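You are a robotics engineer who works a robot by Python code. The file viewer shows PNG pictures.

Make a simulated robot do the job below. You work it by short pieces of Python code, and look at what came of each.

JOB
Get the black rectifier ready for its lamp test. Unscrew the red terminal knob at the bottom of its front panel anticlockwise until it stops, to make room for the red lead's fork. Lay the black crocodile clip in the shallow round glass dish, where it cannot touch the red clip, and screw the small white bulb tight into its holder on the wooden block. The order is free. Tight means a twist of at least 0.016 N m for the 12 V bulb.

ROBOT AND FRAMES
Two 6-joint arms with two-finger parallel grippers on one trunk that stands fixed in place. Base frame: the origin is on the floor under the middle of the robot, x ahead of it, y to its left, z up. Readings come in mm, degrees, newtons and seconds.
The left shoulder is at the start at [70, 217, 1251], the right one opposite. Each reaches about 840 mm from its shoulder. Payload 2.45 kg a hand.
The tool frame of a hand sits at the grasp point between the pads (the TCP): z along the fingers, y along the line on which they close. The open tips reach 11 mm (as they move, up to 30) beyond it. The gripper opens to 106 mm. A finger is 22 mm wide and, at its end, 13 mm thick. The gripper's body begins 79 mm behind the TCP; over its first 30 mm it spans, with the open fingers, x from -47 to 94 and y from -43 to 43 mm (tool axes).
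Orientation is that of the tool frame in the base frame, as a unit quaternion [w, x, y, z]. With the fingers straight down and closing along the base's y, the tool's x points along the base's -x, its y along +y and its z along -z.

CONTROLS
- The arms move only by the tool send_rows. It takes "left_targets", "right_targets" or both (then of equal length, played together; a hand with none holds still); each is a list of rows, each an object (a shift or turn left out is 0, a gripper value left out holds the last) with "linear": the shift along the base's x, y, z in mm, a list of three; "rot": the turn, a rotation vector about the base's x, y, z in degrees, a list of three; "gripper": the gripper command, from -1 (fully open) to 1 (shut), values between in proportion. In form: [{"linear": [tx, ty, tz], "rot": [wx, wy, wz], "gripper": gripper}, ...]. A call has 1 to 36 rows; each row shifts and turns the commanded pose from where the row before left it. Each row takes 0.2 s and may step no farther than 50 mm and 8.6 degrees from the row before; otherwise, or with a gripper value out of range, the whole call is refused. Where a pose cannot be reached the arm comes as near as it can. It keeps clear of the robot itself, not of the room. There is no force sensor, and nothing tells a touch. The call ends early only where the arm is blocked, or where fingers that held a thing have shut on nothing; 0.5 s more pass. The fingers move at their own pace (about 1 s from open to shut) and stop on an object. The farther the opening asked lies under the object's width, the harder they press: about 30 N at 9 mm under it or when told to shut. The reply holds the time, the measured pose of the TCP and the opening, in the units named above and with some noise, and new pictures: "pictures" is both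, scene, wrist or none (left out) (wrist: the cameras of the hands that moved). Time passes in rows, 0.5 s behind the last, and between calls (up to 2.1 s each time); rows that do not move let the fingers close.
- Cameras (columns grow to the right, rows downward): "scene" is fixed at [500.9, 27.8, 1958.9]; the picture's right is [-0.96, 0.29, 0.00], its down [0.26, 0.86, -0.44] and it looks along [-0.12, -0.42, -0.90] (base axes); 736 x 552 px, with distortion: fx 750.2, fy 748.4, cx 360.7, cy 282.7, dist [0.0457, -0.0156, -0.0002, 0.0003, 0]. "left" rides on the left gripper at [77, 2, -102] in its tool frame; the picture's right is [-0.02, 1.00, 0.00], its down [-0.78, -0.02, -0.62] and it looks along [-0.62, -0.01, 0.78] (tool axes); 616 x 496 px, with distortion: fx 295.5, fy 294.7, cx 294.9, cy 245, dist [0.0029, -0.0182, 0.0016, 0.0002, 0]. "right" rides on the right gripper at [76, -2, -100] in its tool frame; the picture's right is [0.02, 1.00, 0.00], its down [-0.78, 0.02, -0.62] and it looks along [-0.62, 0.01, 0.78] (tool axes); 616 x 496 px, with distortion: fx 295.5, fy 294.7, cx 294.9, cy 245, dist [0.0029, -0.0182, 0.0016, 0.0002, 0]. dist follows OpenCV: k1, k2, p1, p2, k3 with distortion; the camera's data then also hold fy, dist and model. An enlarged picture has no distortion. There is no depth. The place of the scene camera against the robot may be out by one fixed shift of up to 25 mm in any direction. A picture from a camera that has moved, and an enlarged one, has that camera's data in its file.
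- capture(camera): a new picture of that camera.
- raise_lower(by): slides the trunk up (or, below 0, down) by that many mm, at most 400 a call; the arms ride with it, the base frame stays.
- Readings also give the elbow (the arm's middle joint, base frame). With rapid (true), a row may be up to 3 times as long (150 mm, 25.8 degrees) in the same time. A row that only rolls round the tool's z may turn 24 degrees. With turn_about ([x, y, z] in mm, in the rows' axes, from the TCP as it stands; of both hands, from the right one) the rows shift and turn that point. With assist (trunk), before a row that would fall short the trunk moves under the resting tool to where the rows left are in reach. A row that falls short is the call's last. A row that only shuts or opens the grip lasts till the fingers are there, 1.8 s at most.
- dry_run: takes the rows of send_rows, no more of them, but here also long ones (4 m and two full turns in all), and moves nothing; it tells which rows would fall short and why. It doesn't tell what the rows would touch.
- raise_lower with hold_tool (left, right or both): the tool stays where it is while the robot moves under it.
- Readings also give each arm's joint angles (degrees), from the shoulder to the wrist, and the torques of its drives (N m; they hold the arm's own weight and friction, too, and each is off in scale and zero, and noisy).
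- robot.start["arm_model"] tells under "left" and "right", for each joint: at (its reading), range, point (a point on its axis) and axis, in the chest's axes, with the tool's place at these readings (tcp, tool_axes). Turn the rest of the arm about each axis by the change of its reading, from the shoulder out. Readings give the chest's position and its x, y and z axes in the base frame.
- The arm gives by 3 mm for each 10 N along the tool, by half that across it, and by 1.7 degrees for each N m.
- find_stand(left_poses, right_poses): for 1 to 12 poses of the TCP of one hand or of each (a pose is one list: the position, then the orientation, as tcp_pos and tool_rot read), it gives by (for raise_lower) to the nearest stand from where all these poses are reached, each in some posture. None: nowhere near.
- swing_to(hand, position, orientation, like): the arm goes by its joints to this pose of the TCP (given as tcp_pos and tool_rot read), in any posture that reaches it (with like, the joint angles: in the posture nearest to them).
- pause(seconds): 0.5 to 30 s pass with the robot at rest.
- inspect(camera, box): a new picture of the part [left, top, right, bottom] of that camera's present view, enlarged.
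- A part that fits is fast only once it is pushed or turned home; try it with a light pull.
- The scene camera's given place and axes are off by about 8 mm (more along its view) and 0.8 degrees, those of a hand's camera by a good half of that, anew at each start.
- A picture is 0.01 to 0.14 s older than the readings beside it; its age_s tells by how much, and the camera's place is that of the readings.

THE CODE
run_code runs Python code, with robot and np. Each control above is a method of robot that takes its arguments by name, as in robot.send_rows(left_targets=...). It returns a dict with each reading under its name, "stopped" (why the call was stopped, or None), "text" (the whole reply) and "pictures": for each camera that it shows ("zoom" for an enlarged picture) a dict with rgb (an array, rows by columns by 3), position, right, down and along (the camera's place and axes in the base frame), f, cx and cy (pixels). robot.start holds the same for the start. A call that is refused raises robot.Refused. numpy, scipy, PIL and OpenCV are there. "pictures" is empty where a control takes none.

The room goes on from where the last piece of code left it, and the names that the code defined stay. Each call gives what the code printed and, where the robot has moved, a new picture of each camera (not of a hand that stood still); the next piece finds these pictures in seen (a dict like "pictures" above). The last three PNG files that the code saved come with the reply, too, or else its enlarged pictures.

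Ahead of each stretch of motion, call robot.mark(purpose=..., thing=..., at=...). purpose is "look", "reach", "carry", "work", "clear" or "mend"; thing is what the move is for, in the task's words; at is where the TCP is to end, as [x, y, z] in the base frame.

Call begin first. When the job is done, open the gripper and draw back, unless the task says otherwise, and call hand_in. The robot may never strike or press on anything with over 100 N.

Request:
begin()

```text
The code runs in /workdir/runs/start0.
clock: 0.0
left_tcp_pos: [401.8, 336.8, 1138.3]
left_tool_rot: [0.0, 0.0, 1.0, 0.0]
left_finger_gap: 106.1
left_joint angles: [-1.9, 133.9, 0.0, 119.0, 129.3, -68.6, 22.0]
left_joint torques: [8.48, 7.46, 0.25, -5.35, 0.12, -0.08, 0.05]
left_elbow: [103.0, 432.6, 1456.6]
right_tcp_pos: [351.0, -365.4, 1185.0]
right_tool_rot: [0.0, 0.0, 1.0, -0.001]
right_finger_gap: 105.8
right_joint angles: [27.5, 92.4, 0.0, 122.7, 107.5, -111.6, 35.4]
right_joint torques: [8.62, 10.23, 0.26, -1.92, 0.01, -0.09, 0.04]
right_elbow: [90.4, -513.6, 1277.5]
trunk travel left (down, up): [-724.0, 216.0]
chest position: [2.2, -1.0, 1250.8]
chest axes: [[1.0, 0.0002, -0.0019], [-0.0002, 1.0, 0.0003], [0.0019, -0.0003, 1.0]]
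at 0 s; pictures: scene, right, left
```

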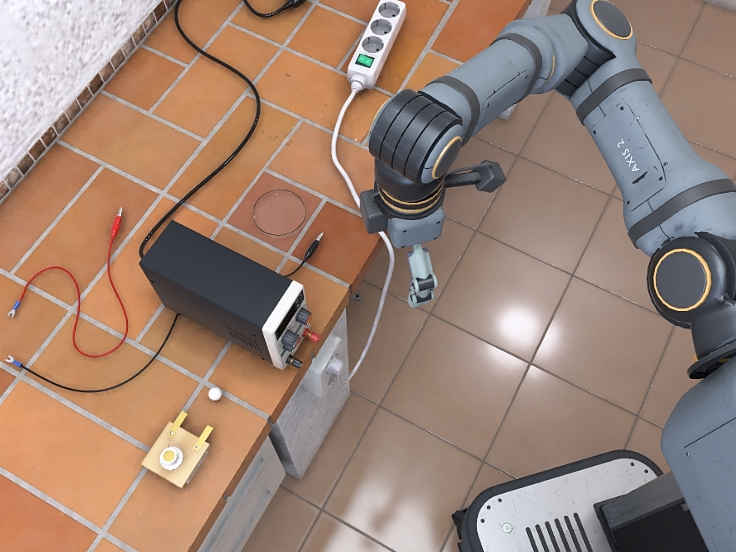

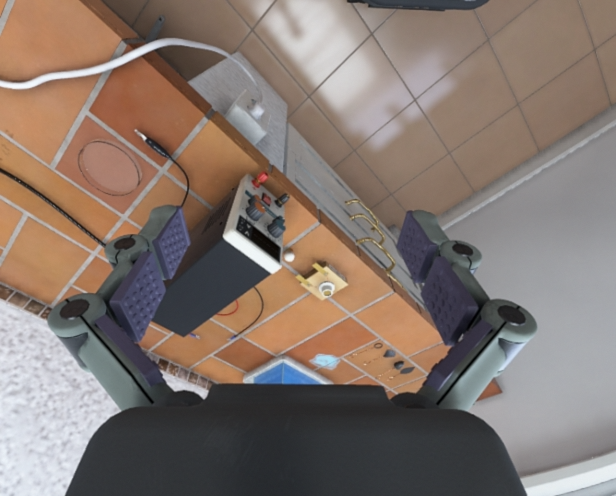

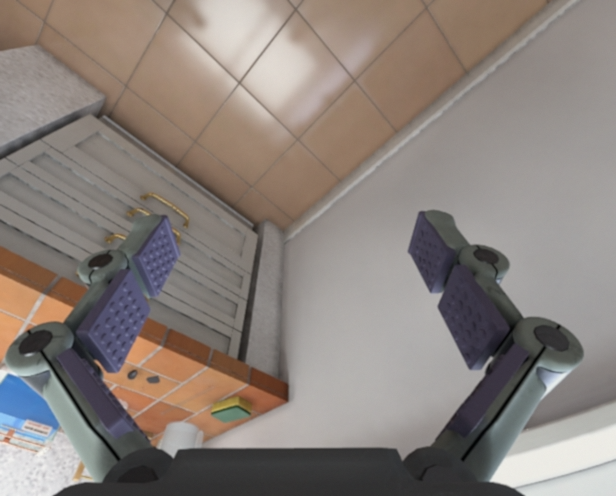

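```python
import json
from PIL import Image
st=robot.start
print(st.keys())
for k,v in st.items():
    if k not in('pictures',): print(k, v)
for c,p in st['pictures'].items():
    print(c,{k:v for k,v in p.items() if k!='rgb'})
r=robot.inspect(camera='scene',box=[230,260,350,380]); z1=r['pictures']['zoom']
r=robot.inspect(camera='scene',box=[130,375,250,495]); z2=r['pictures']['zoom']
r=robot.inspect(camera='scene',box=[230,170,350,290]); z3=r['pictures']['zoom']
print({k:v for k,v in z1.items() if k!='rgb'},z1['rgb'].shape)
```

```text
dict_keys(['stopped', 'text', 'clock', 'left_tcp_pos', 'left_tool_rot', 'left_finger_gap', 'left_joint angles', 'left_joint torques', 'left_elbow', 'right_tcp_pos', 'right_tool_rot', 'right_finger_gap', 'right_joint angles', 'right_joint torques', 'right_elbow', 'trunk travel left (down, up)', 'chest position', 'chest axes', 'pictures', 'arm_model'])
stopped None
text clock: 0.0
left_tcp_pos: [401.8, 336.8, 1138.3]
left_tool_rot: [0.0, 0.0, 1.0, 0.0]
left_finger_gap: 106.1
left_joint angles: [-1.9, 133.9, 0.0, 119.0, 129.3, -68.6, 22.0]
left_joint torques: [8.48, 7.46, 0.25, -5.35, 0.12, -0.08, 0.05]
left_elbow: [103.0, 432.6, 1456.6]
right_tcp_pos: [351.0, -365.4, 1185.0]
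right_tool_rot: [0.0, 0.0, 1.0, -0.001]
right_finger_gap: 105.8
right_joint angles: [27.5, 92.4, 0.0, 122.7, 107.5, -111.6, 35.4]
right_joint torques: [8.62, 10.23, 0.26, -1.92, 0.01, -0.09, 0.04]
right_elbow: [90.4, -513.6, 1277.5]
trunk travel left (down, up): [-724.0, 216.0]
chest position: [2.2, -1.0, 1250.8]
chest axes: [[1.0, 0.0002, -0.0019], [-0.0002, 1.0, 0.0003], [0.0019, -0.0003, 1.0]]
clock 0.0
left_tcp_pos [401.8, 336.8, 1138.3]
left_tool_rot [0.0, 0.0, 1.0, 0.0]
left_finger_gap 106.1
left_joint angles [-1.9, 133.9, 0.0, 119.0, 129.3, -68.6, 22.0]
left_joint torques [8.48, 7.46, 0.25, -5.35, 0.12, -0.08, 0.05]
left_elbow [103.0, 432.6, 1456.6]
right_tcp_pos [351.0, -365.4, 1185.0]
right_tool_rot [0.0, 0.0, 1.0, -0.001]
right_finger_gap 105.8
right_joint angles [27.5, 92.4, 0.0, 122.7, 107.5, -111.6, 35.4]
right_joint torques [8.62, 10.23, 0.26, -1.92, 0.01, -0.09, 0.04]
right_elbow [90.4, -513.6, 1277.5]
trunk travel left (down, up) [-724.0, 216.0]
chest position [2.2, -1.0, 1250.8]
chest axes [[1.0, 0.0002, -0.0019], [-0.0002, 1.0, 0.0003], [0.0019, -0.0003, 1.0]]
arm_model {'left': {'at': [-1.9, 133.89, 0.0, 118.96, 129.32, -68.64, 22.01], 'range': [[-66.0, 170.0], [-23.0, 147.0], [0.0, 0.0], [2.0, 144.0], [-164.0, 164.0], [-115.0, 55.0], [-172.0, 172.0]], 'point': [[67.6, 148.0, 0.5], [67.6, 217.0, 0.5], [69.5, 281.4, 62.4], [103.6, 431.5, 205.8], [207.6, 414.2, 185.8], [397.0, 337.7, 106.3], [397.1, 337.7, 51.3]], 'axis': [[0.0, -1.0, 0.0003], [0.9995, 0.0, -0.0312], [0.0, 0.0, 0.0], [-0.0225, 0.6931, -0.7205], [-0.864, 0.3491, 0.3627], [-0.3748, -0.9271, -0.0007], [-0.0017, 0.0, 1.0]], 'slides': [False, False, False, False, False, False, False], 'tcp': [397.4, 337.7, -110.7], 'tool_axes': [[-1.0, 0.0, -0.0017], [0.0, 1.0, 0.0], [0.0017, 0.0, -1.0]]}, 'right':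 {'at': [27.53, 92.45, 0.0, 122.71, 107.52, -111.6, 35.45], 'range': [[-66.0, 170.0], [-23.0, 147.0], [0.0, 0.0], [2.0, 144.0], [-164.0, 164.0], [-115.0, 55.0], [-172.0, 172.0]], 'point': [[67.6, -147.3, 0.6], [67.6, -216.3, 0.6], [65.8, -305.5, 4.0], [87.9, -513.7, 25.7], [179.6, -482.8, 72.2], [345.3, -364.4, 153.3], [345.5, -364.5, 98.3]], 'axis': [[0.0, -1.0, 0.0003], [-0.8859, -0.0001, -0.4639], [0.0, 0.0, 0.0], [-0.4635, 0.0429, 0.8851], [0.7561, 0.54, 0.3698], [0.5801, -0.8145, 0.0032], [0.0033, -0.0016, -1.0]], 'slides': [False, False, False, False, False, False, False], 'tcp': [346.0, -364.8, -63.7], 'tool_axes': [[-1.0, -0.0002, -0.0033], [-0.0002, 1.0, -0.0016], [0.0033, -0.0016, -1.0]]}}
scene {'position': array([ 500.9,   27.8, 1958.9]), 'right': array([-0.9579,  0.2871,  0.    ]), 'down': array([ 0.2584,  0.8623, -0.4355]), 'along': array([-0.125 , -0.4171, -0.9002]), 'f': 750.2, 'cx': 360.7, 'cy': 282.7, 'fy': 748.4, 'dist': array([ 0.0457, -0.0156, -0.0002,  0.0003,  0.    ]), 'model': 'radial', 'age_s': 0.035}
right {'position': array([ 275.2, -366.5, 1284.4]), 'right': array([-2.260e-02,  9.998e-01, -9.000e-04]), 'down': array([0.7835, 0.0183, 0.6212]), 'along': array([ 0.6211,  0.0133, -0.7837]), 'f': 295.5, 'cx': 294.9, 'cy': 245.0, 'fy': 294.7, 'dist': array([ 0.0029, -0.0182,  0.0016,  0.0002,  0.    ]), 'model': 'radial', 'age_s': 0.017}
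left {'position': array([ 324.9,  340.1, 1240.1]), 'right': array([2.090e-02, 9.998e-01, 7.000e-04]), 'down': array([ 0.7846, -0.0168,  0.6198]), 'along': array([ 0.6197, -0.0123, -0.7847]), 'f': 295.5, 'cx': 294.9, 'cy': 245.0, 'fy': 294.7, 'dist': array([ 0.0029, -0.0182,  0.0016,  0.0002,  0.    ]), 'model': 'radial', 'age_s': 0.032}
{'position': array([ 500.9,   27.8, 1958.9]), 'right': array([-0.9579,  0.2871,  0.    ]), 'down': array([ 0.2584,  0.8623, -0.4355]), 'along': array([-0.125 , -0.4171, -0.9002]), 'f': 3433.0, 'cx': 691.1, 'cy': 104.1, 'age_s': 0.035} (550, 736, 3)
at 0 s; pictures: 002_zoom.png, 003_zoom.png, 004_zoom.png
```

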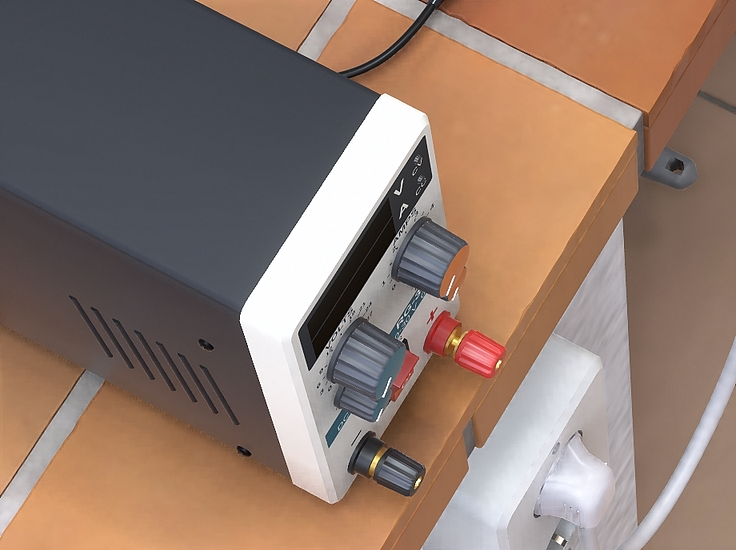

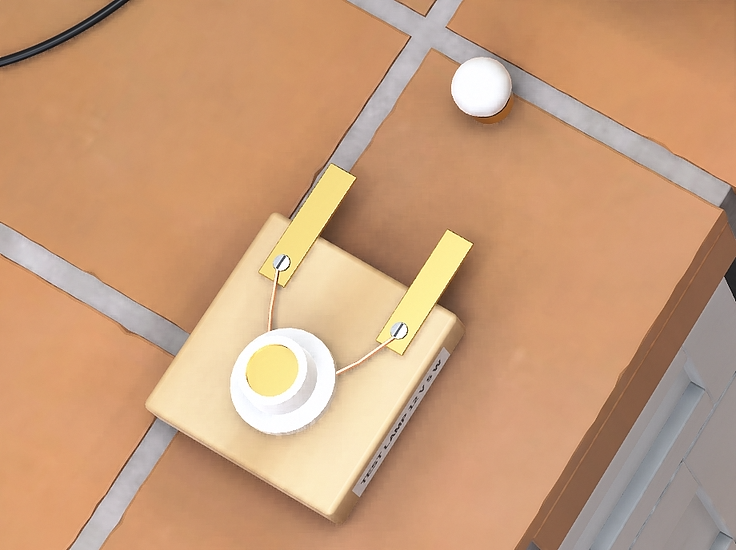

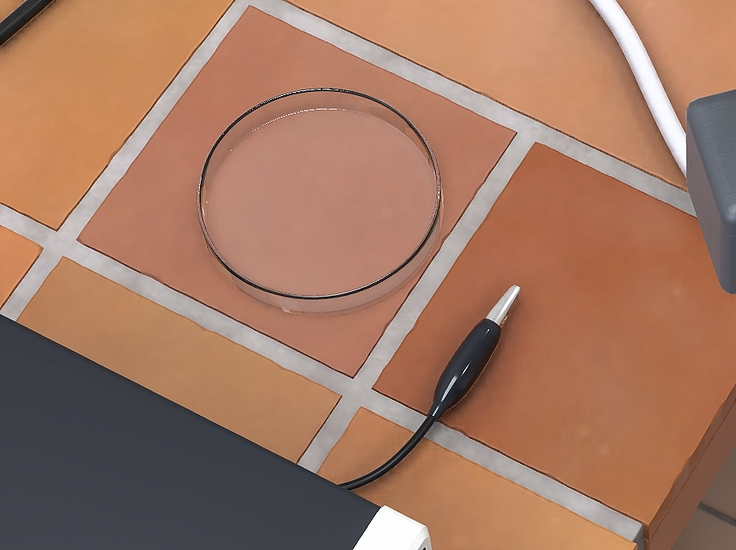

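```python
r=robot.inspect(camera='right',box=[215,160,315,240]); w1=r['pictures']['zoom']
r=robot.inspect(camera='right',box=[270,235,370,315]); w2=r['pictures']['zoom']
r=robot.inspect(camera='right',box=[65,110,205,220]); w3=r['pictures']['zoom']
for w in (w1,w2,w3): print({k:v for k,v in w.items() if k!='rgb'},w['rgb'].shape)
```

```text
{'position': array([ 275.2, -366.5, 1284.4]), 'right': array([-2.260e-02,  9.998e-01, -9.000e-04]), 'down': array([0.7835, 0.0183, 0.6212]), 'along': array([ 0.6211,  0.0133, -0.7837]), 'f': 1818.6, 'cx': 492.0, 'cy': 528.3, 'age_s': 0.017} (500, 616, 3)
{'position': array([ 275.2, -366.5, 1284.4]), 'right': array([-2.260e-02,  9.998e-01, -9.000e-04]), 'down': array([0.7835, 0.0183, 0.6212]), 'along': array([ 0.6211,  0.0133, -0.7837]), 'f': 1820.2, 'cx': 153.5, 'cy': 65.3, 'age_s': 0.017} (500, 616, 3)
{'position': array([ 275.2, -366.5, 1284.4]), 'right': array([-2.260e-02,  9.998e-01, -9.000e-04]), 'down': array([0.7835, 0.0183, 0.6212]), 'along': array([ 0.6211,  0.0133, -0.7837]), 'f': 1274.3, 'cx': 1003.7, 'cy': 600.6, 'age_s': 0.017} (500, 616, 3)
at 0 s; pictures: 005_zoom.png, 006_zoom.png, 007_zoom.png
```

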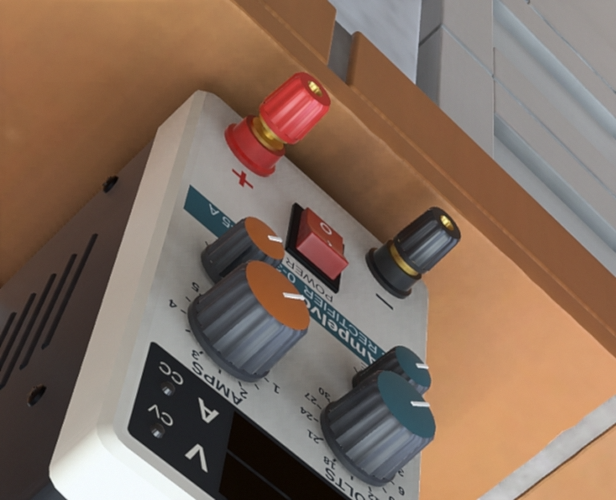

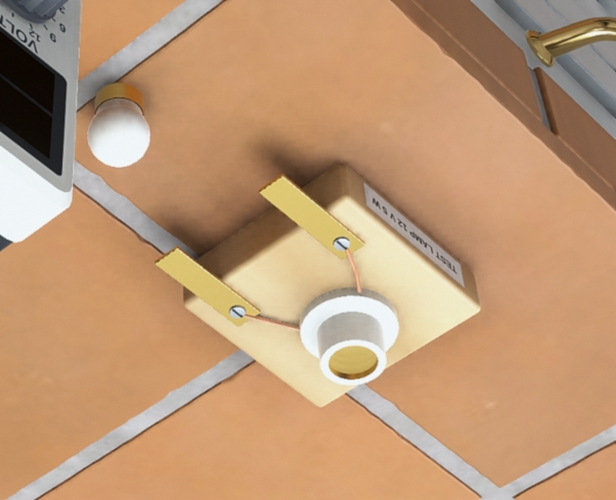

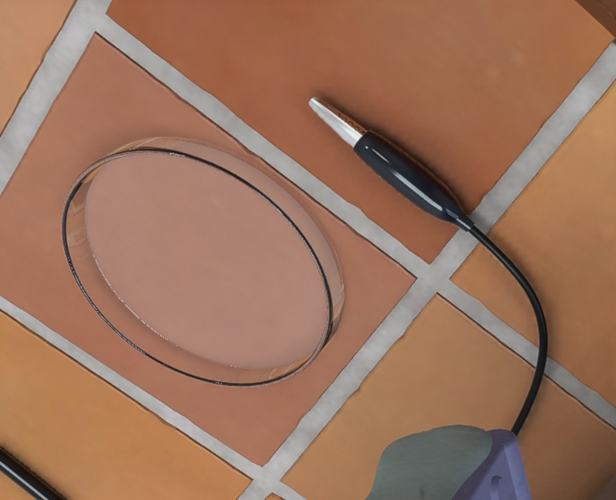

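```python
import cv2
from scipy.spatial.transform import Rotation as Rot
np.set_printoptions(precision=1,suppress=True,linewidth=160)
def ray(p,uv):
    u,v=uv
    f=p['f'];fy=p.get('fy',f)
    if p.get('dist') is not None:
        K=np.array([[f,0,p['cx']],[0,fy,p['cy']],[0,0,1.]])
        x,y=cv2.undistortPoints(np.array([[[u,v]]],float),K,np.array(p['dist'],float))[0,0]
    else: x,y=(u-p['cx'])/f,(v-p['cy'])/fy
    d=x*np.array(p['right'])+y*np.array(p['down'])+np.array(p['along'])
    return np.array(p['position'],float),d/np.linalg.norm(d)
def tri(*obs):
    A=np.zeros((3,3));b=np.zeros(3);rs=[ray(p,uv) for p,uv in obs]
    for o,d in rs:
        M=np.eye(3)-np.outer(d,d);A+=M;b+=M@o
    X=np.linalg.solve(A,b)
    return X,[np.linalg.norm(np.cross(X-o,d)) for o,d in rs]
def onz(p,uv,z):
    o,d=ray(p,uv);return o+d*(z-o[2])/d[2]
def proj(p,X):
    d=np.array(X,float)-p['position'];x,y,z=d@p['right'],d@p['down'],d@p['along']
    x/=z;y/=z
    if p.get('dist') is not None:
        k1,k2,p1,p2,k3=p['dist'];r2=x*x+y*y;s=1+k1*r2+k2*r2*r2+k3*r2**3
        x,y=x*s+2*p1*x*y+p2*(r2+2*x*x),y*s+p1*(r2+2*y*y)+2*p2*x*y
    return np.array([p['f']*x+p['cx'],p.get('fy',p['f'])*y+p['cy']])
pairs={
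'red_tip':((z1,(498,366)),(w1,(314,89))),
'blk_tip':((z1,(418,483)),(w1,(447,225))),
'bulb':((z2,(482,86)),(w2,(119,134))),
'holder':((z2,(272,370)),(w2,(353,362))),
'screw1':((z2,(282,263)),(w2,(237,313))),
'screw2':((z2,(399,331)),(w2,(342,244))),
'tab1a':((z2,(332,164)),(w2,(155,263))),
'tab2b':((z2,(474,243)),(w2,(284,176))),
'cliptip':((z3,(517,288)),(w3,(312,101))),
'cliptail':((z3,(432,418)),(w3,(470,228))),
'dish':((z3,(320,193)),(w3,(198,267))),
'tile1':((z3,(517,132)),(w3,(96,33))),
'tile2':((z3,(355,376)),(w3,(417,279))),
'tile3':((z3,(78,240)),(w3,(264,466))),
}
for k,o in pairs.items():
    X,e=tri(*o);print(k,X,np.array(e))
```

```text
red_tip [ 446.7 -395.4  904.2] [8.5 8.5]
blk_tip [ 482.5 -365.5  899.3] [8.8 8.8]
bulb [ 613.6 -363.4  883.9] [6.7 6.7]
holder [ 693.9 -289.   896.1] [7.5 7.5]
screw1 [ 686.6 -325.2  883.3] [7.2 7.2]
screw2 [ 656.3 -294.2  882.1] [8. 8.]
tab1a [ 664.9 -351.8  884.2] [6.7 6.7]
tab2b [ 627.5 -314.1  884.1] [7.7 7.7]
cliptip [ 389.7 -554.3  923.5] [0.7 0.7]
cliptail [ 430.2 -523.2  909.4] [2.7 2.7]
dish [ 445.3 -615.1  911.4] [2.2 2.2]
tile1 [ 373.4 -610.7  923.9] [3.1 3.1]
tile2 [ 451.  -548.6  902.7] [1.1 1.1]
tile3 [ 532.2 -633.9  889.9] [2.4 2.4]
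at 0 s; pictures: none, as the robot has not moved
```

```python
def mosaic(cam,n=3,S=None):
    base=robot.capture(camera=cam)['pictures'][cam]
    H,W=base['rgb'].shape[:2]
    S=S or n*0.9
    out=np.zeros((int(H*S),int(W*S),3),np.uint8)
    P={k:base[k] for k in('position','right','down','along')}
    P.update(f=base['f']*S,cx=base['cx']*S,cy=base['cy']*S)
    bw,bh=W/n*1.1,H/n*1.1
    for i in range(n):
        for j in range(n):
            l=(W-bw)*i/(n-1);t=(H-bh)*j/(n-1)
            z=robot.inspect(camera=cam,box=[int(l),int(t),int(l+bw),int(t+bh)])['pictures']['zoom']
            s=P['f']/z['f']
            M=np.array([[s,0,P['cx']-s*z['cx']],[0,s,P['cy']-s*z['cy']]])
            im=cv2.warpAffine(z['rgb'],M,out.shape[1::-1],flags=cv2.INTER_CUBIC)
            m=np.zeros(z['rgb'].shape[:2],np.uint8);m[3:-3,3:-3]=1
            m=cv2.warpAffine(m,M,out.shape[1::-1],flags=cv2.INTER_NEAREST)>0
            out[m]=im[m]
    P['rgb']=out
    return P
MS=mosaic('scene',3); MR=mosaic('right',3); ML=mosaic('left',3)
Image.fromarray(MS['rgb']).save('ms.png');Image.fromarray(MR['rgb']).save('mr.png');Image.fromarray(ML['rgb']).save('ml.png')
print(MS['rgb'].shape,MR['rgb'].shape)
```

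```text
(1490, 1987, 3) (1339, 1663, 3)
at 0 s; pictures: ms.png, mr.png, ml.png
```

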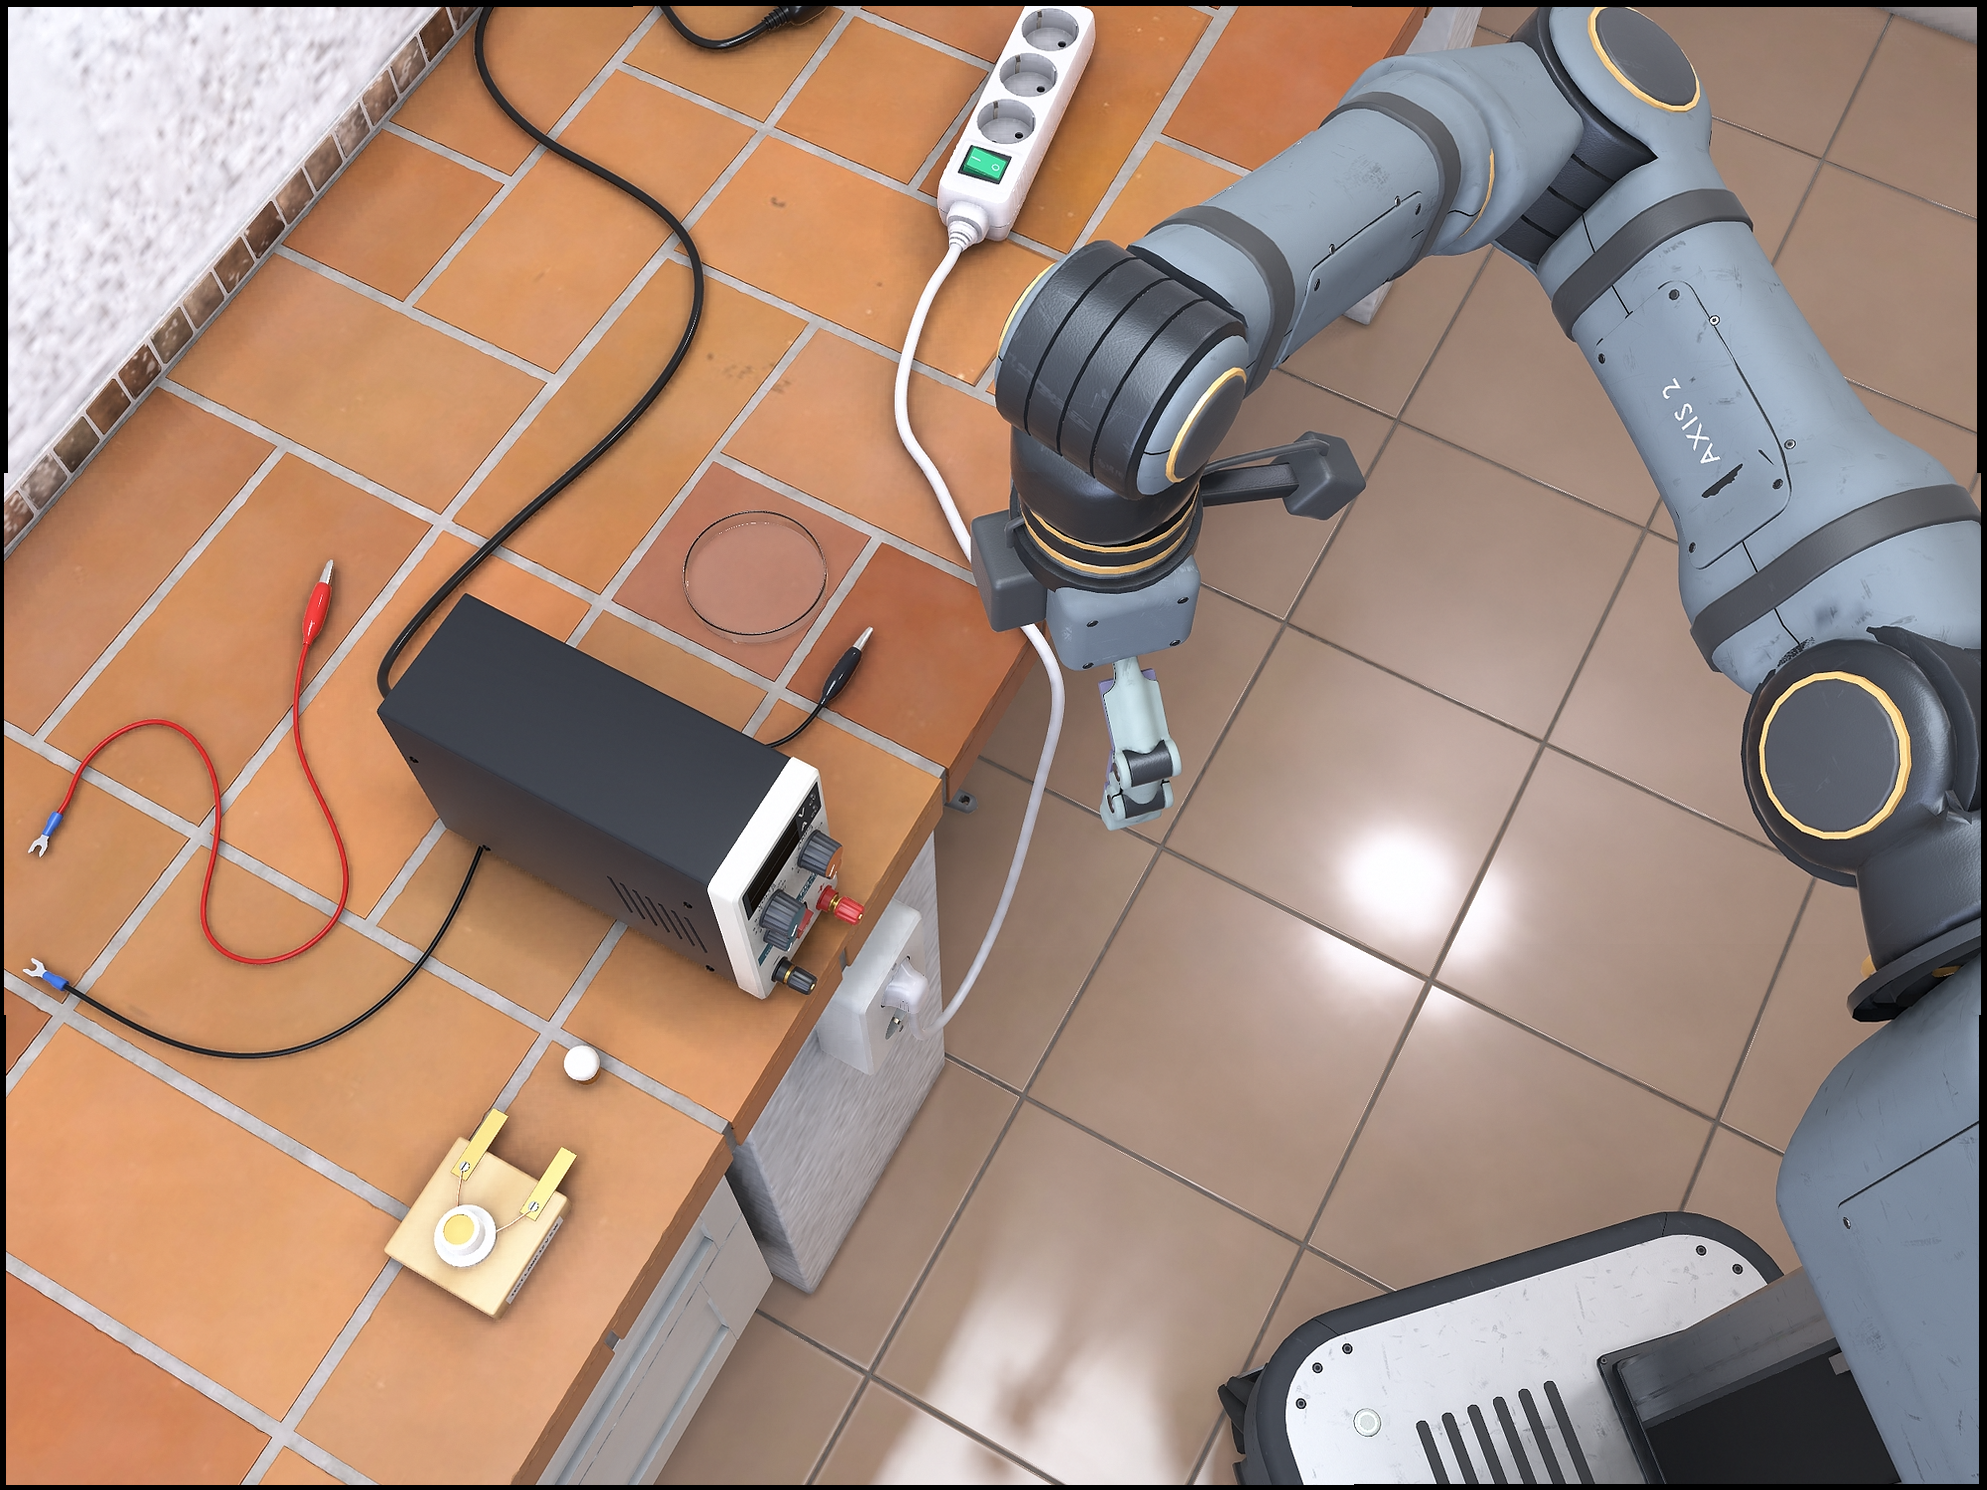

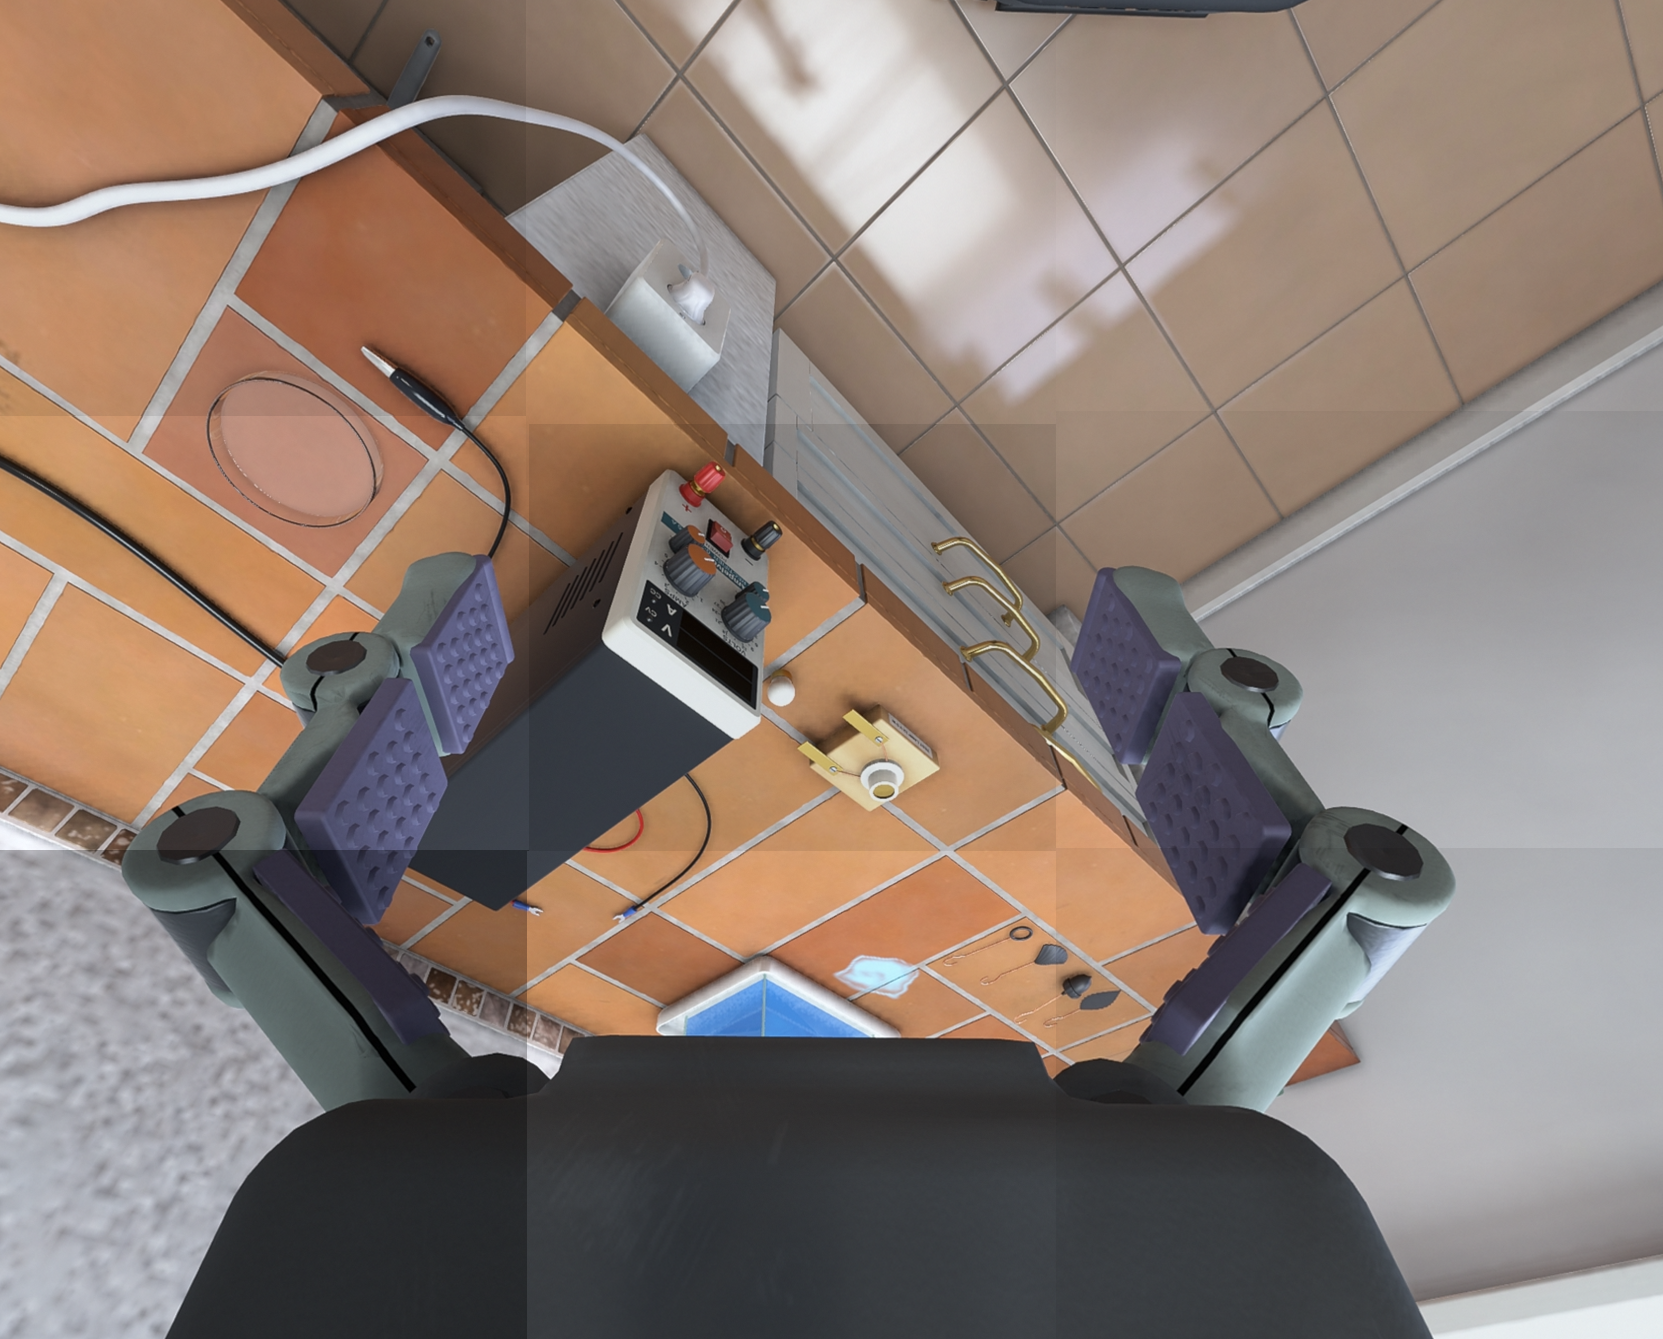

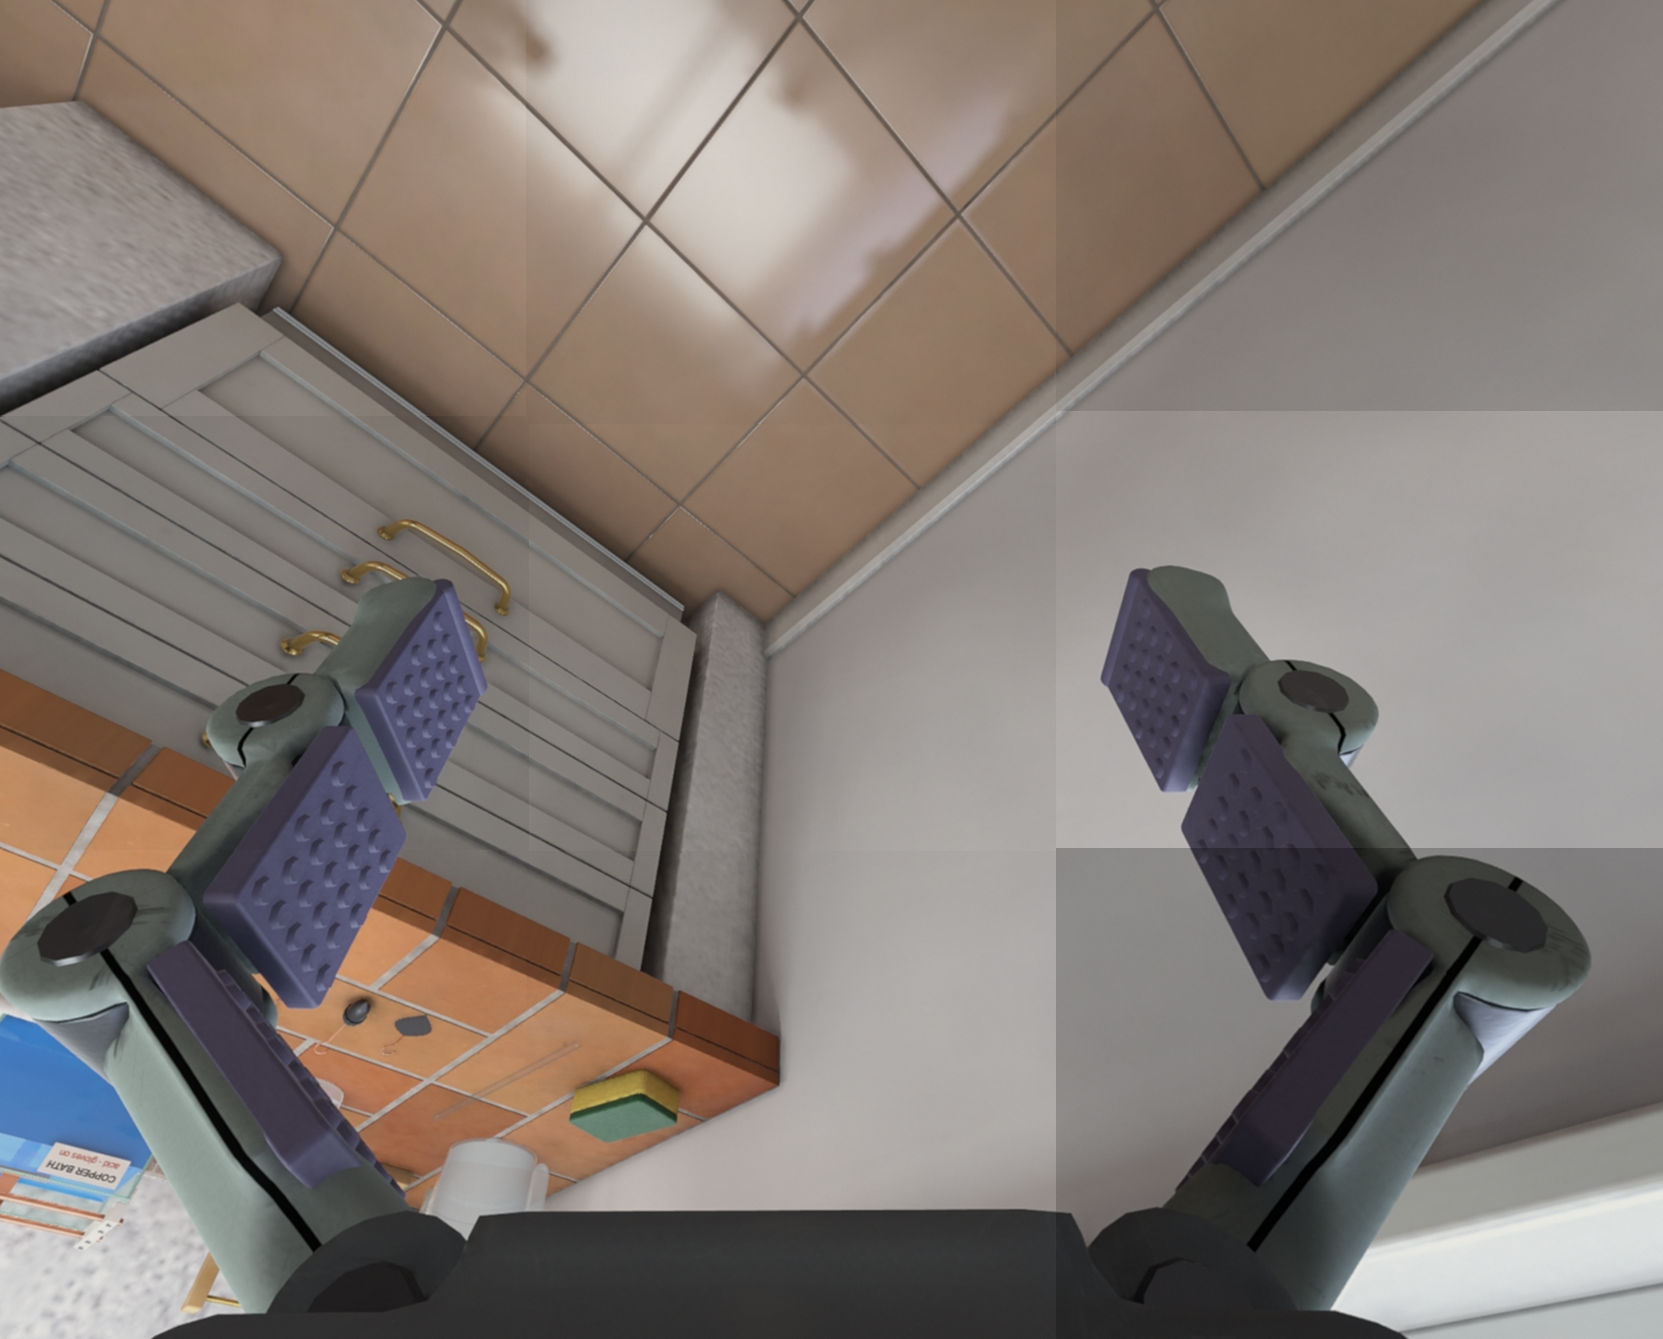

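```python
fl={'s':[(1398,419),(1285,623),(1162,848),(1024,1097),(870,1376),(1648,529),(1544,744),(1431,982),(1305,1247),(1718,1123),(1822,157)],
'r':[(680,73),(835,258),(957,406),(1058,525),(1006,84),(1122,265),(1215,411),(1328,94),(1407,273),(1644,104)],
'l':[(94,35),(336,229),(526,381),(680,505),(446,25),(646,221),(804,375),(800,16),(959,213),(1157,6)]}
C={'s':MS,'r':MR,'l':ML}
for c in fl:
    for uv in fl[c]: print(c,uv,onz(C[c],uv,0))
```

```text
s (1398, 419) [ -375.2 -1166.2     0. ]
s (1285, 623) [-152.1 -946.5    0. ]
s (1162, 848) [  67.6 -728.1    0. ]
s (1024, 1097) [ 287.  -512.2    0. ]
s (870, 1376) [ 505.3 -296.8    0. ]
s (1648, 529) [-591.  -943.3    0. ]
s (1544, 744) [-367.2 -725.3    0. ]
s (1431, 982) [-147.  -508.2    0. ]
s (1305, 1247) [  72.  -292.6    0. ]
s (1718, 1123) [-362.8 -289.8    0. ]
s (1822, 157) [-1034.5 -1384.4     0. ]
r (680, 73) [ 323.3 -517.4    0. ]
r (835, 258) [ 537.  -304.9    0. ]
r (957, 406) [753.  -93.5   0. ]
r (1058, 525) [967.2 121.4   0. ]
r (1006, 84) [325.2 -92.7   0. ]
r (1122, 265) [536.7 118.3   0. ]
r (1215, 411) [751.7 331.7   0. ]
r (1328, 94) [326.3 331.8   0. ]
r (1407, 273) [537.9 543.2   0. ]
r (1644, 104) [327.5 753.6   0. ]
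l (94, 35) [ 310.5 -516.9    0. ]
l (336, 229) [ 526.6 -301.4    0. ]
l (526, 381) [741.4 -86.6   0. ]
l (680, 505) [958.  128.5  -0. ]
l (446, 25) [310.  -84.2   0. ]
l (646, 221) [525.8 129.6   0. ]
l (804, 375) [741.2 344.4   0. ]
l (800, 16) [310.5 345.9   0. ]
l (959, 213) [525.1 560.2   0. ]
l (1157, 6) [310.1 774.9   0. ]
at 0 s; pictures: none, as the robot has not moved
```

```python
from scipy.optimize import least_squares
def camR(p):
    M=np.array([p['right'],p['down'],p['along']],float).T
    U,_,Vt=np.linalg.svd(M);return U@Vt
def corr(p,e):
    R=camR(p);R2=R@Rot.from_rotvec(np.radians(e[3:6])).as_matrix()
    q={k:v for k,v in p.items()}
    q['position']=np.array(p['position'])+R@e[:3];q['right'],q['down'],q['along']=R2.T
    return q
obs=[] # name, cam, pic, uv
for k,(a,b) in pairs.items():
    n=('T_' if k.startswith('tile') else '')+k
    obs+= [(n,'s',a[0],a[1]),(n,'r',b[0],b[1])]
for n,a,b in [('T_tile4',(713,461),(142,453)),('T_x1',(778,690),(440,459)),('T_x2',(603,602),(330,585)),('T_x3',(440,521),(253,683)),('T_x4',(283,1437),(947,851)),('T_x5',(60,1014),(648,908)),('e1',(944,775),(561,315)),('e2',(727,1130),(863,597)),('hole',(963,799),(431,40)),('boxc',(378,711),(497,911))]:
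    obs+=[(n,'s',MS,a),(n,'r',MR,b)]
obs+=[('T_corner','r',MR,(1361,1062)),('T_corner','l',ML,(780,1084)),('leaf','r',MR,(1099,1000)),('leaf','l',ML,(414,1025)),('h1','r',MR,(936,548)),('h1','l',ML,(384,532)),('h2','r',MR,(948,588)),('h2','l',ML,(348,577)),('h3','r',MR,(965,654)),('h3','l',ML,(288,647))]
names=sorted({o[0] for o in obs})
X0={n:tri(*[(o[2],o[3]) for o in obs if o[0]==n])[0] for n in names}
fobs=[]
for c in fl:
    for uv in fl[c]:
        X=onz(C[c],uv,0);a=round((X[0]-305)/216);b=round((X[1]+87)/215);fobs.append((c,uv,a,b))
def unpack(x):
    return {'s':x[0:6],'r':x[6:12],'l':x[12:18]},x[18:22],x[22],{n:x[23+3*i:26+3*i] for i,n in enumerate(names)}
def res(x):
    E,g,zt,P=unpack(x);r=[]
    for n,c,p,uv in obs: r+=list((proj(corr(p,E[c]),P[n])-uv)/p['f']/(0.0006 if c=='s' else 0.0013))
    R2=np.array([[np.cos(g[2]),-np.sin(g[2])],[np.sin(g[2]),np.cos(g[2])]])
    for c,uv,a,b in fobs:
        X=np.r_[g[:2]+R2@np.array([a,b])*g[3],0];r+=list((proj(corr(C[c],E[c]),X)-uv)/1.0)
    for n in names:
        if n.startswith('T_'): r.append((P[n][2]-zt)/0.7)
    r+=list(E['s'][:3]/15)+list(E['s'][3:]/0.6)
    for c in 'rl': r+=list(E[c][:3]/3)+list(E[c][3:]/0.35)
    return np.array(r)
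x0=np.r_[np.zeros(18),310,-87,0,214,880,np.concatenate([X0[n] for n in names])]
s=least_squares(res,x0,loss='soft_l1',x_scale='jac')
E,g,zt,P=unpack(s.x)
np.set_printoptions(precision=2)
print(E,g,zt,np.sqrt(np.mean(s.fun**2)))
sd=np.sqrt(np.diag(np.linalg.inv(s.jac.T@s.jac)));print(sd[:23])
for n in names: print(n,P[n])
pa=robot.inspect(camera='right',box=[105,200,215,288])['pictures']['zoom']
pb=robot.inspect(camera='right',box=[380,205,490,293])['pictures']['zoom']
```

```text
{'s': array([-16.4 , -13.18,  29.83,  -0.71,  -0.1 ,  -0.33]), 'r': array([  0.93,   1.73, -11.81,   0.48,   0.32,   0.08]), 'l': array([-0.18, -1.47,  3.65,  0.17,  0.03,  0.1 ])} [307.5  -82.06  -0.   214.33] 858.5409749703183 0.6301397269923769
[5.01 4.27 6.29 0.08 0.16 0.22 2.86 3.   6.14 0.11 0.17 0.19 2.73 2.98 5.29 0.17 0.18 0.19 4.98 3.01 0.   0.75 3.94]
T_corner [1175.47  305.46  858.63]
T_tile1 [ 384.01 -652.54  858.64]
T_tile2 [ 465.49 -571.21  858.8 ]
T_tile3 [ 547.3 -653.   858.5]
T_tile4 [ 465.33 -734.35  858.6 ]
T_x1 [ 465.12 -564.8   858.58]
T_x2 [ 552.79 -655.78  858.56]
T_x3 [ 638.08 -738.92  858.23]
T_x4 [ 810.27 -221.37  858.51]
T_x5 [ 897.08 -481.49  858.35]
blk_tip [ 492.   -369.7   883.78]
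boxc [ 668.99 -526.54 1019.79]
bulb [ 622.37 -365.67  875.38]
cliptail [ 443.37 -544.53  865.85]
cliptip [ 401.42 -585.79  866.42]
dish [ 459.38 -642.96  867.14]
e1 [ 384.82 -483.2   857.5 ]
e2 [ 556.43 -313.02  856.07]
h1 [ 787.33 -166.08  381.62]
h2 [ 787.27 -165.82  480.99]
h3 [ 787.2  -167.51  610.97]
holder [ 698.89 -289.8   895.37]
hole [ 281.01 -808.69   57.19]
leaf [1043.8   -31.29  860.17]
red_tip [ 456.82 -402.2   881.78]
screw1 [ 692.98 -326.18  879.95]
screw2 [ 662.21 -295.1   879.62]
tab1a [ 672.5  -353.24  878.6 ]
tab2b [ 634.49 -315.4   879.55]
at 0 s; pictures: 038_zoom.png, 039_zoom.png
```

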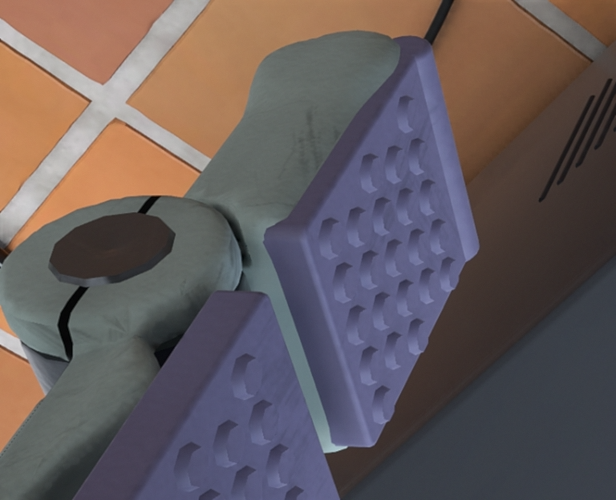

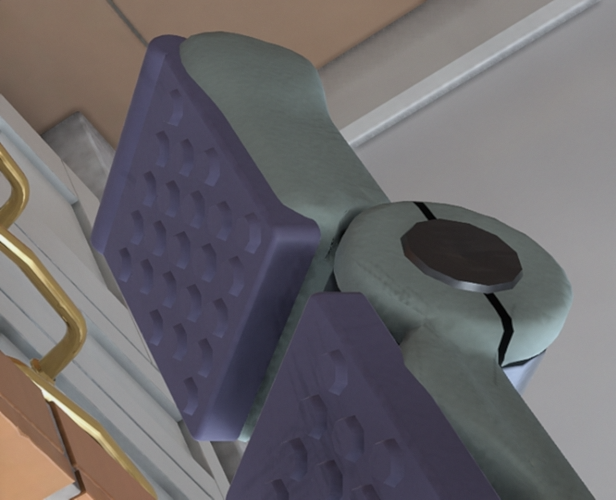

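```python
def q2R(q): return Rot.from_quat([q[1],q[2],q[3],q[0]]).as_matrix()
def R2q(R):
    q=Rot.from_matrix(R).as_quat();return [q[3],q[0],q[1],q[2]]
def intool(p,pos,R):
    q=dict(p);q['position']=R.T@(p['position']-np.array(pos))
    for k in('right','down','along'): q[k]=R.T@p[k]
    return q
pR,RR=np.array(st['right_tcp_pos']),q2R(st['right_tool_rot'])
pL,RL=np.array(st['left_tcp_pos']),q2R(st['left_tool_rot'])
def ony(p,uv,y):
    o,d=ray(p,uv);return o+d*(y-o[1])/d[1]
for e in (np.zeros(6),E['r']):
    print('e',e)
    for a,b in zip([(422,42),(478,252),(303,235),(372,443)],[(160,42),(93,245),(275,228),(198,438)]):
        print(ony(intool(corr(pa,e),pR,RR),a,-53.5),ony(intool(corr(pb,e),pR,RR),b,53.5))
la=robot.inspect(camera='left',box=[95,208,215,304])['pictures']['zoom']
lb=robot.inspect(camera='left',box=[390,205,510,301])['pictures']['zoom']
def down(yaw):
    return Rot.from_euler('z',yaw,degrees=True).as_matrix()@q2R([0,0,1,0])
for nm,pos in [('holder',[699,-290,935]),('bulb',[622,-366,900]),('clip',[428,-560,890])]:
    for h in ('left','right'):
        try: print(nm,h,robot.find_stand(**{h+'_poses':[pos+R2q(down(0))]})['text'])
        except Exception as ex: print(ex)
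```

```text
e [0. 0. 0. 0. 0. 0.]
[  2.44 -53.5   20.91] [ 3.72 53.5  18.19]
[-20.66 -53.5   21.55] [-18.88  53.5   19.15]
[  3.05 -53.5   -6.59] [ 4.59 53.5  -7.96]
[-17.68 -53.5   -6.61] [-15.89  53.5   -8.58]
e [  0.93   1.73 -11.81   0.48   0.32   0.08]
[  7.12 -53.5   15.17] [12.84 53.5   4.9 ]
[-16.8  -53.5   16.17] [-9.02 53.5   5.88]
[  7.72 -53.5  -13.44] [ 13.31  53.5  -20.32]
[-13.69 -53.5  -13.19] [ -6.58  53.5  -20.83]
holder left by: None
holder right by: None
bulb left by: None
bulb right by: -100.0
clip left by: None
clip right by: -100.0
at 0 s; pictures: scene, 040_zoom.png, 041_zoom.png
```

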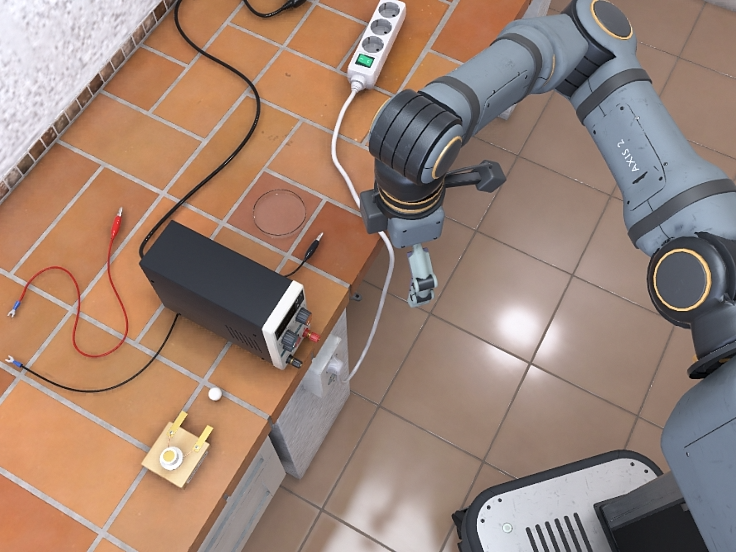

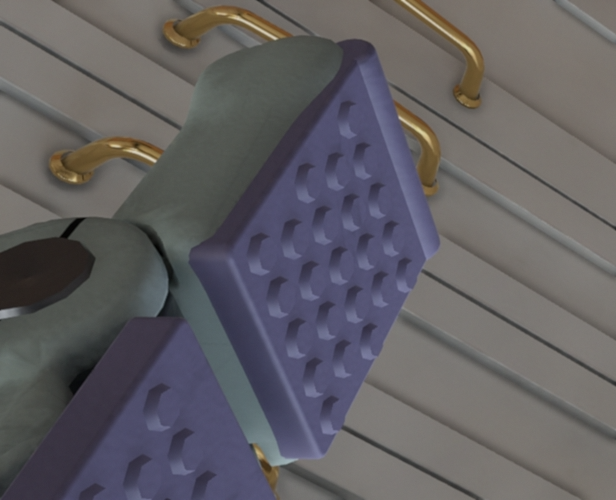

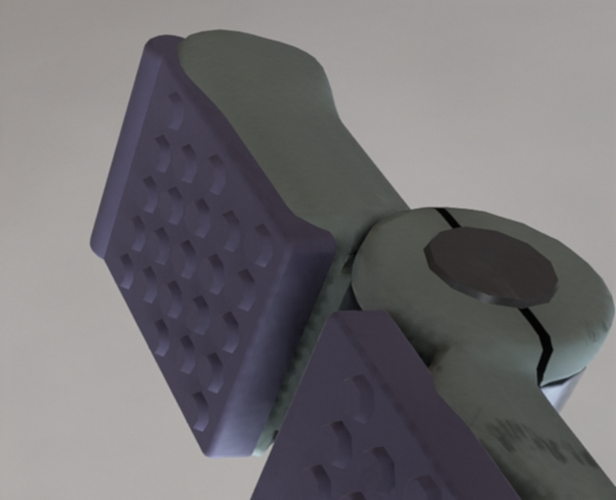

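```python
padobs=[]
for i,(a,b) in enumerate(zip([(422,42),(478,252),(303,235),(372,443)],[(160,42),(93,245),(275,228),(198,438)])):
    padobs+=[('r',intool(pa,pR,RR),a,i,-1),('r',intool(pb,pR,RR),b,i,1)]
for i,(a,b) in enumerate(zip([(365,46),(438,249),(230,252),(319,455)],[(156,42),(91,248),(288,241),(208,454)])):
    padobs+=[('l',intool(la,pL,RL),a,i,-1),('l',intool(lb,pL,RL),b,i,1)]
def padres(E,k):
    r=[]
    pts=[(k[0],k[2]),(-k[0],k[2]),(k[1],k[3]),(-k[1],k[3])]
    for c,p,uv,i,sg in padobs:
        r+=list((proj(corr(p,E[c]),[pts[i][0],sg*k[4],pts[i][1]])-uv)/4.)
    r+=[(k[0]-11)/1,(k[1]-11)/1,(k[2]-11)/1.0,(k[4]-53.5)/0.5]
    return r
def res2(x):
    return np.r_[res(x[:-5]),padres(unpack(x[:-5])[0],x[-5:])]
s=least_squares(res2,np.r_[s.x,11,11,11,-16,53.5],loss='soft_l1',x_scale='jac')
E,g,zt,P=unpack(s.x[:-5]);kp=s.x[-5:]
print(E,g,zt,kp,np.sqrt(np.mean(s.fun**2)))
sd=np.sqrt(np.diag(np.linalg.inv(s.jac.T@s.jac)));print(sd[:23])
for n in names: print(n,P[n])
AM=st['arm_model']
def fk(h,q,full=False):
    m=AM[h];R=np.eye(3);t=np.zeros(3);pts=[]
    for i in range(7):
        ax=np.array(m['axis'][i],float);pt=np.array(m['point'][i],float)
        pts.append(R@pt+t)
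        if np.linalg.norm(ax)<.5: continue
        Ri=Rot.from_rotvec(ax/np.linalg.norm(ax)*np.radians(q[i]-m['at'][i])).as_matrix()
        t=R@(pt-Ri@pt)+t;R=R@Ri
    T=R@np.array(m['tcp'])+t;A=R@np.array(m['tool_axes']).T
    return (T,A,pts) if full else (T,A)
for el in (2,5,10,15,20,30,40,60):
    q=list(AM['right']['at']);q[3]=el
    T,A,pts=fk('right',q,True);print(el,np.linalg.norm(pts[5]-pts[1]))
```

```text
{'s': array([-15.81, -14.19,  32.61,  -0.69,  -0.16,  -0.39]), 'r': array([ -1.21,   0.5 , -10.78,   0.46,   0.34,   0.01]), 'l': array([-0.84, -4.4 ,  5.61,  0.13, -0.04, -0.03])} [307.51 -85.25   0.   213.99] 856.8686478953612 [ 10.93  10.49  10.68 -15.18  53.55] 0.720009206148825
[2.17 1.7  2.64 0.07 0.11 0.12 0.3  0.71 1.59 0.1  0.09 0.1  0.33 0.72 1.49 0.12 0.1  0.09 2.23 1.41 0.   0.27 1.8 ]
T_corner [1174.37  304.59  856.72]
T_tile1 [ 384.3  -654.97  856.96]
T_tile2 [ 465.71 -573.49  857.14]
T_tile3 [ 547.65 -655.23  856.85]
T_tile4 [ 465.76 -736.76  856.94]
T_x1 [ 465.33 -567.07  856.92]
T_x2 [ 553.14 -658.    856.92]
T_x3 [ 638.54 -741.11  856.57]
T_x4 [ 809.94 -223.18  856.91]
T_x5 [ 897.17 -483.21  856.76]
blk_tip [ 491.87 -371.83  882.33]
boxc [ 668.96 -528.34 1018.47]
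bulb [ 622.2  -367.65  873.99]
cliptail [ 443.53 -546.79  864.25]
cliptip [ 401.64 -588.17  864.71]
dish [ 459.67 -645.25  865.54]
e1 [ 384.9  -485.53  855.82]
e2 [ 556.21 -315.1   854.66]
h1 [ 787.14 -168.11  380.05]
h2 [ 787.17 -167.73  479.21]
h3 [ 787.21 -169.29  608.97]
holder [ 698.57 -291.69  894.01]
hole [ 281.73 -812.38   53.63]
leaf [1044.11  -32.33  857.93]
red_tip [ 456.75 -404.38  880.29]
screw1 [ 692.72 -328.07  878.6 ]
screw2 [ 661.92 -297.04  878.25]
tab1a [ 672.29 -355.16  877.24]
tab2b [ 634.24 -317.37  878.17]
2 621.039143395154
5 622.0908115557334
10 622.8974110737454
15 622.5201438153736
20 620.959731307089
30 614.3036655713051
40 602.980118037822
60 566.7121845160466
at 0 s; pictures: none, as the robot has not moved
```

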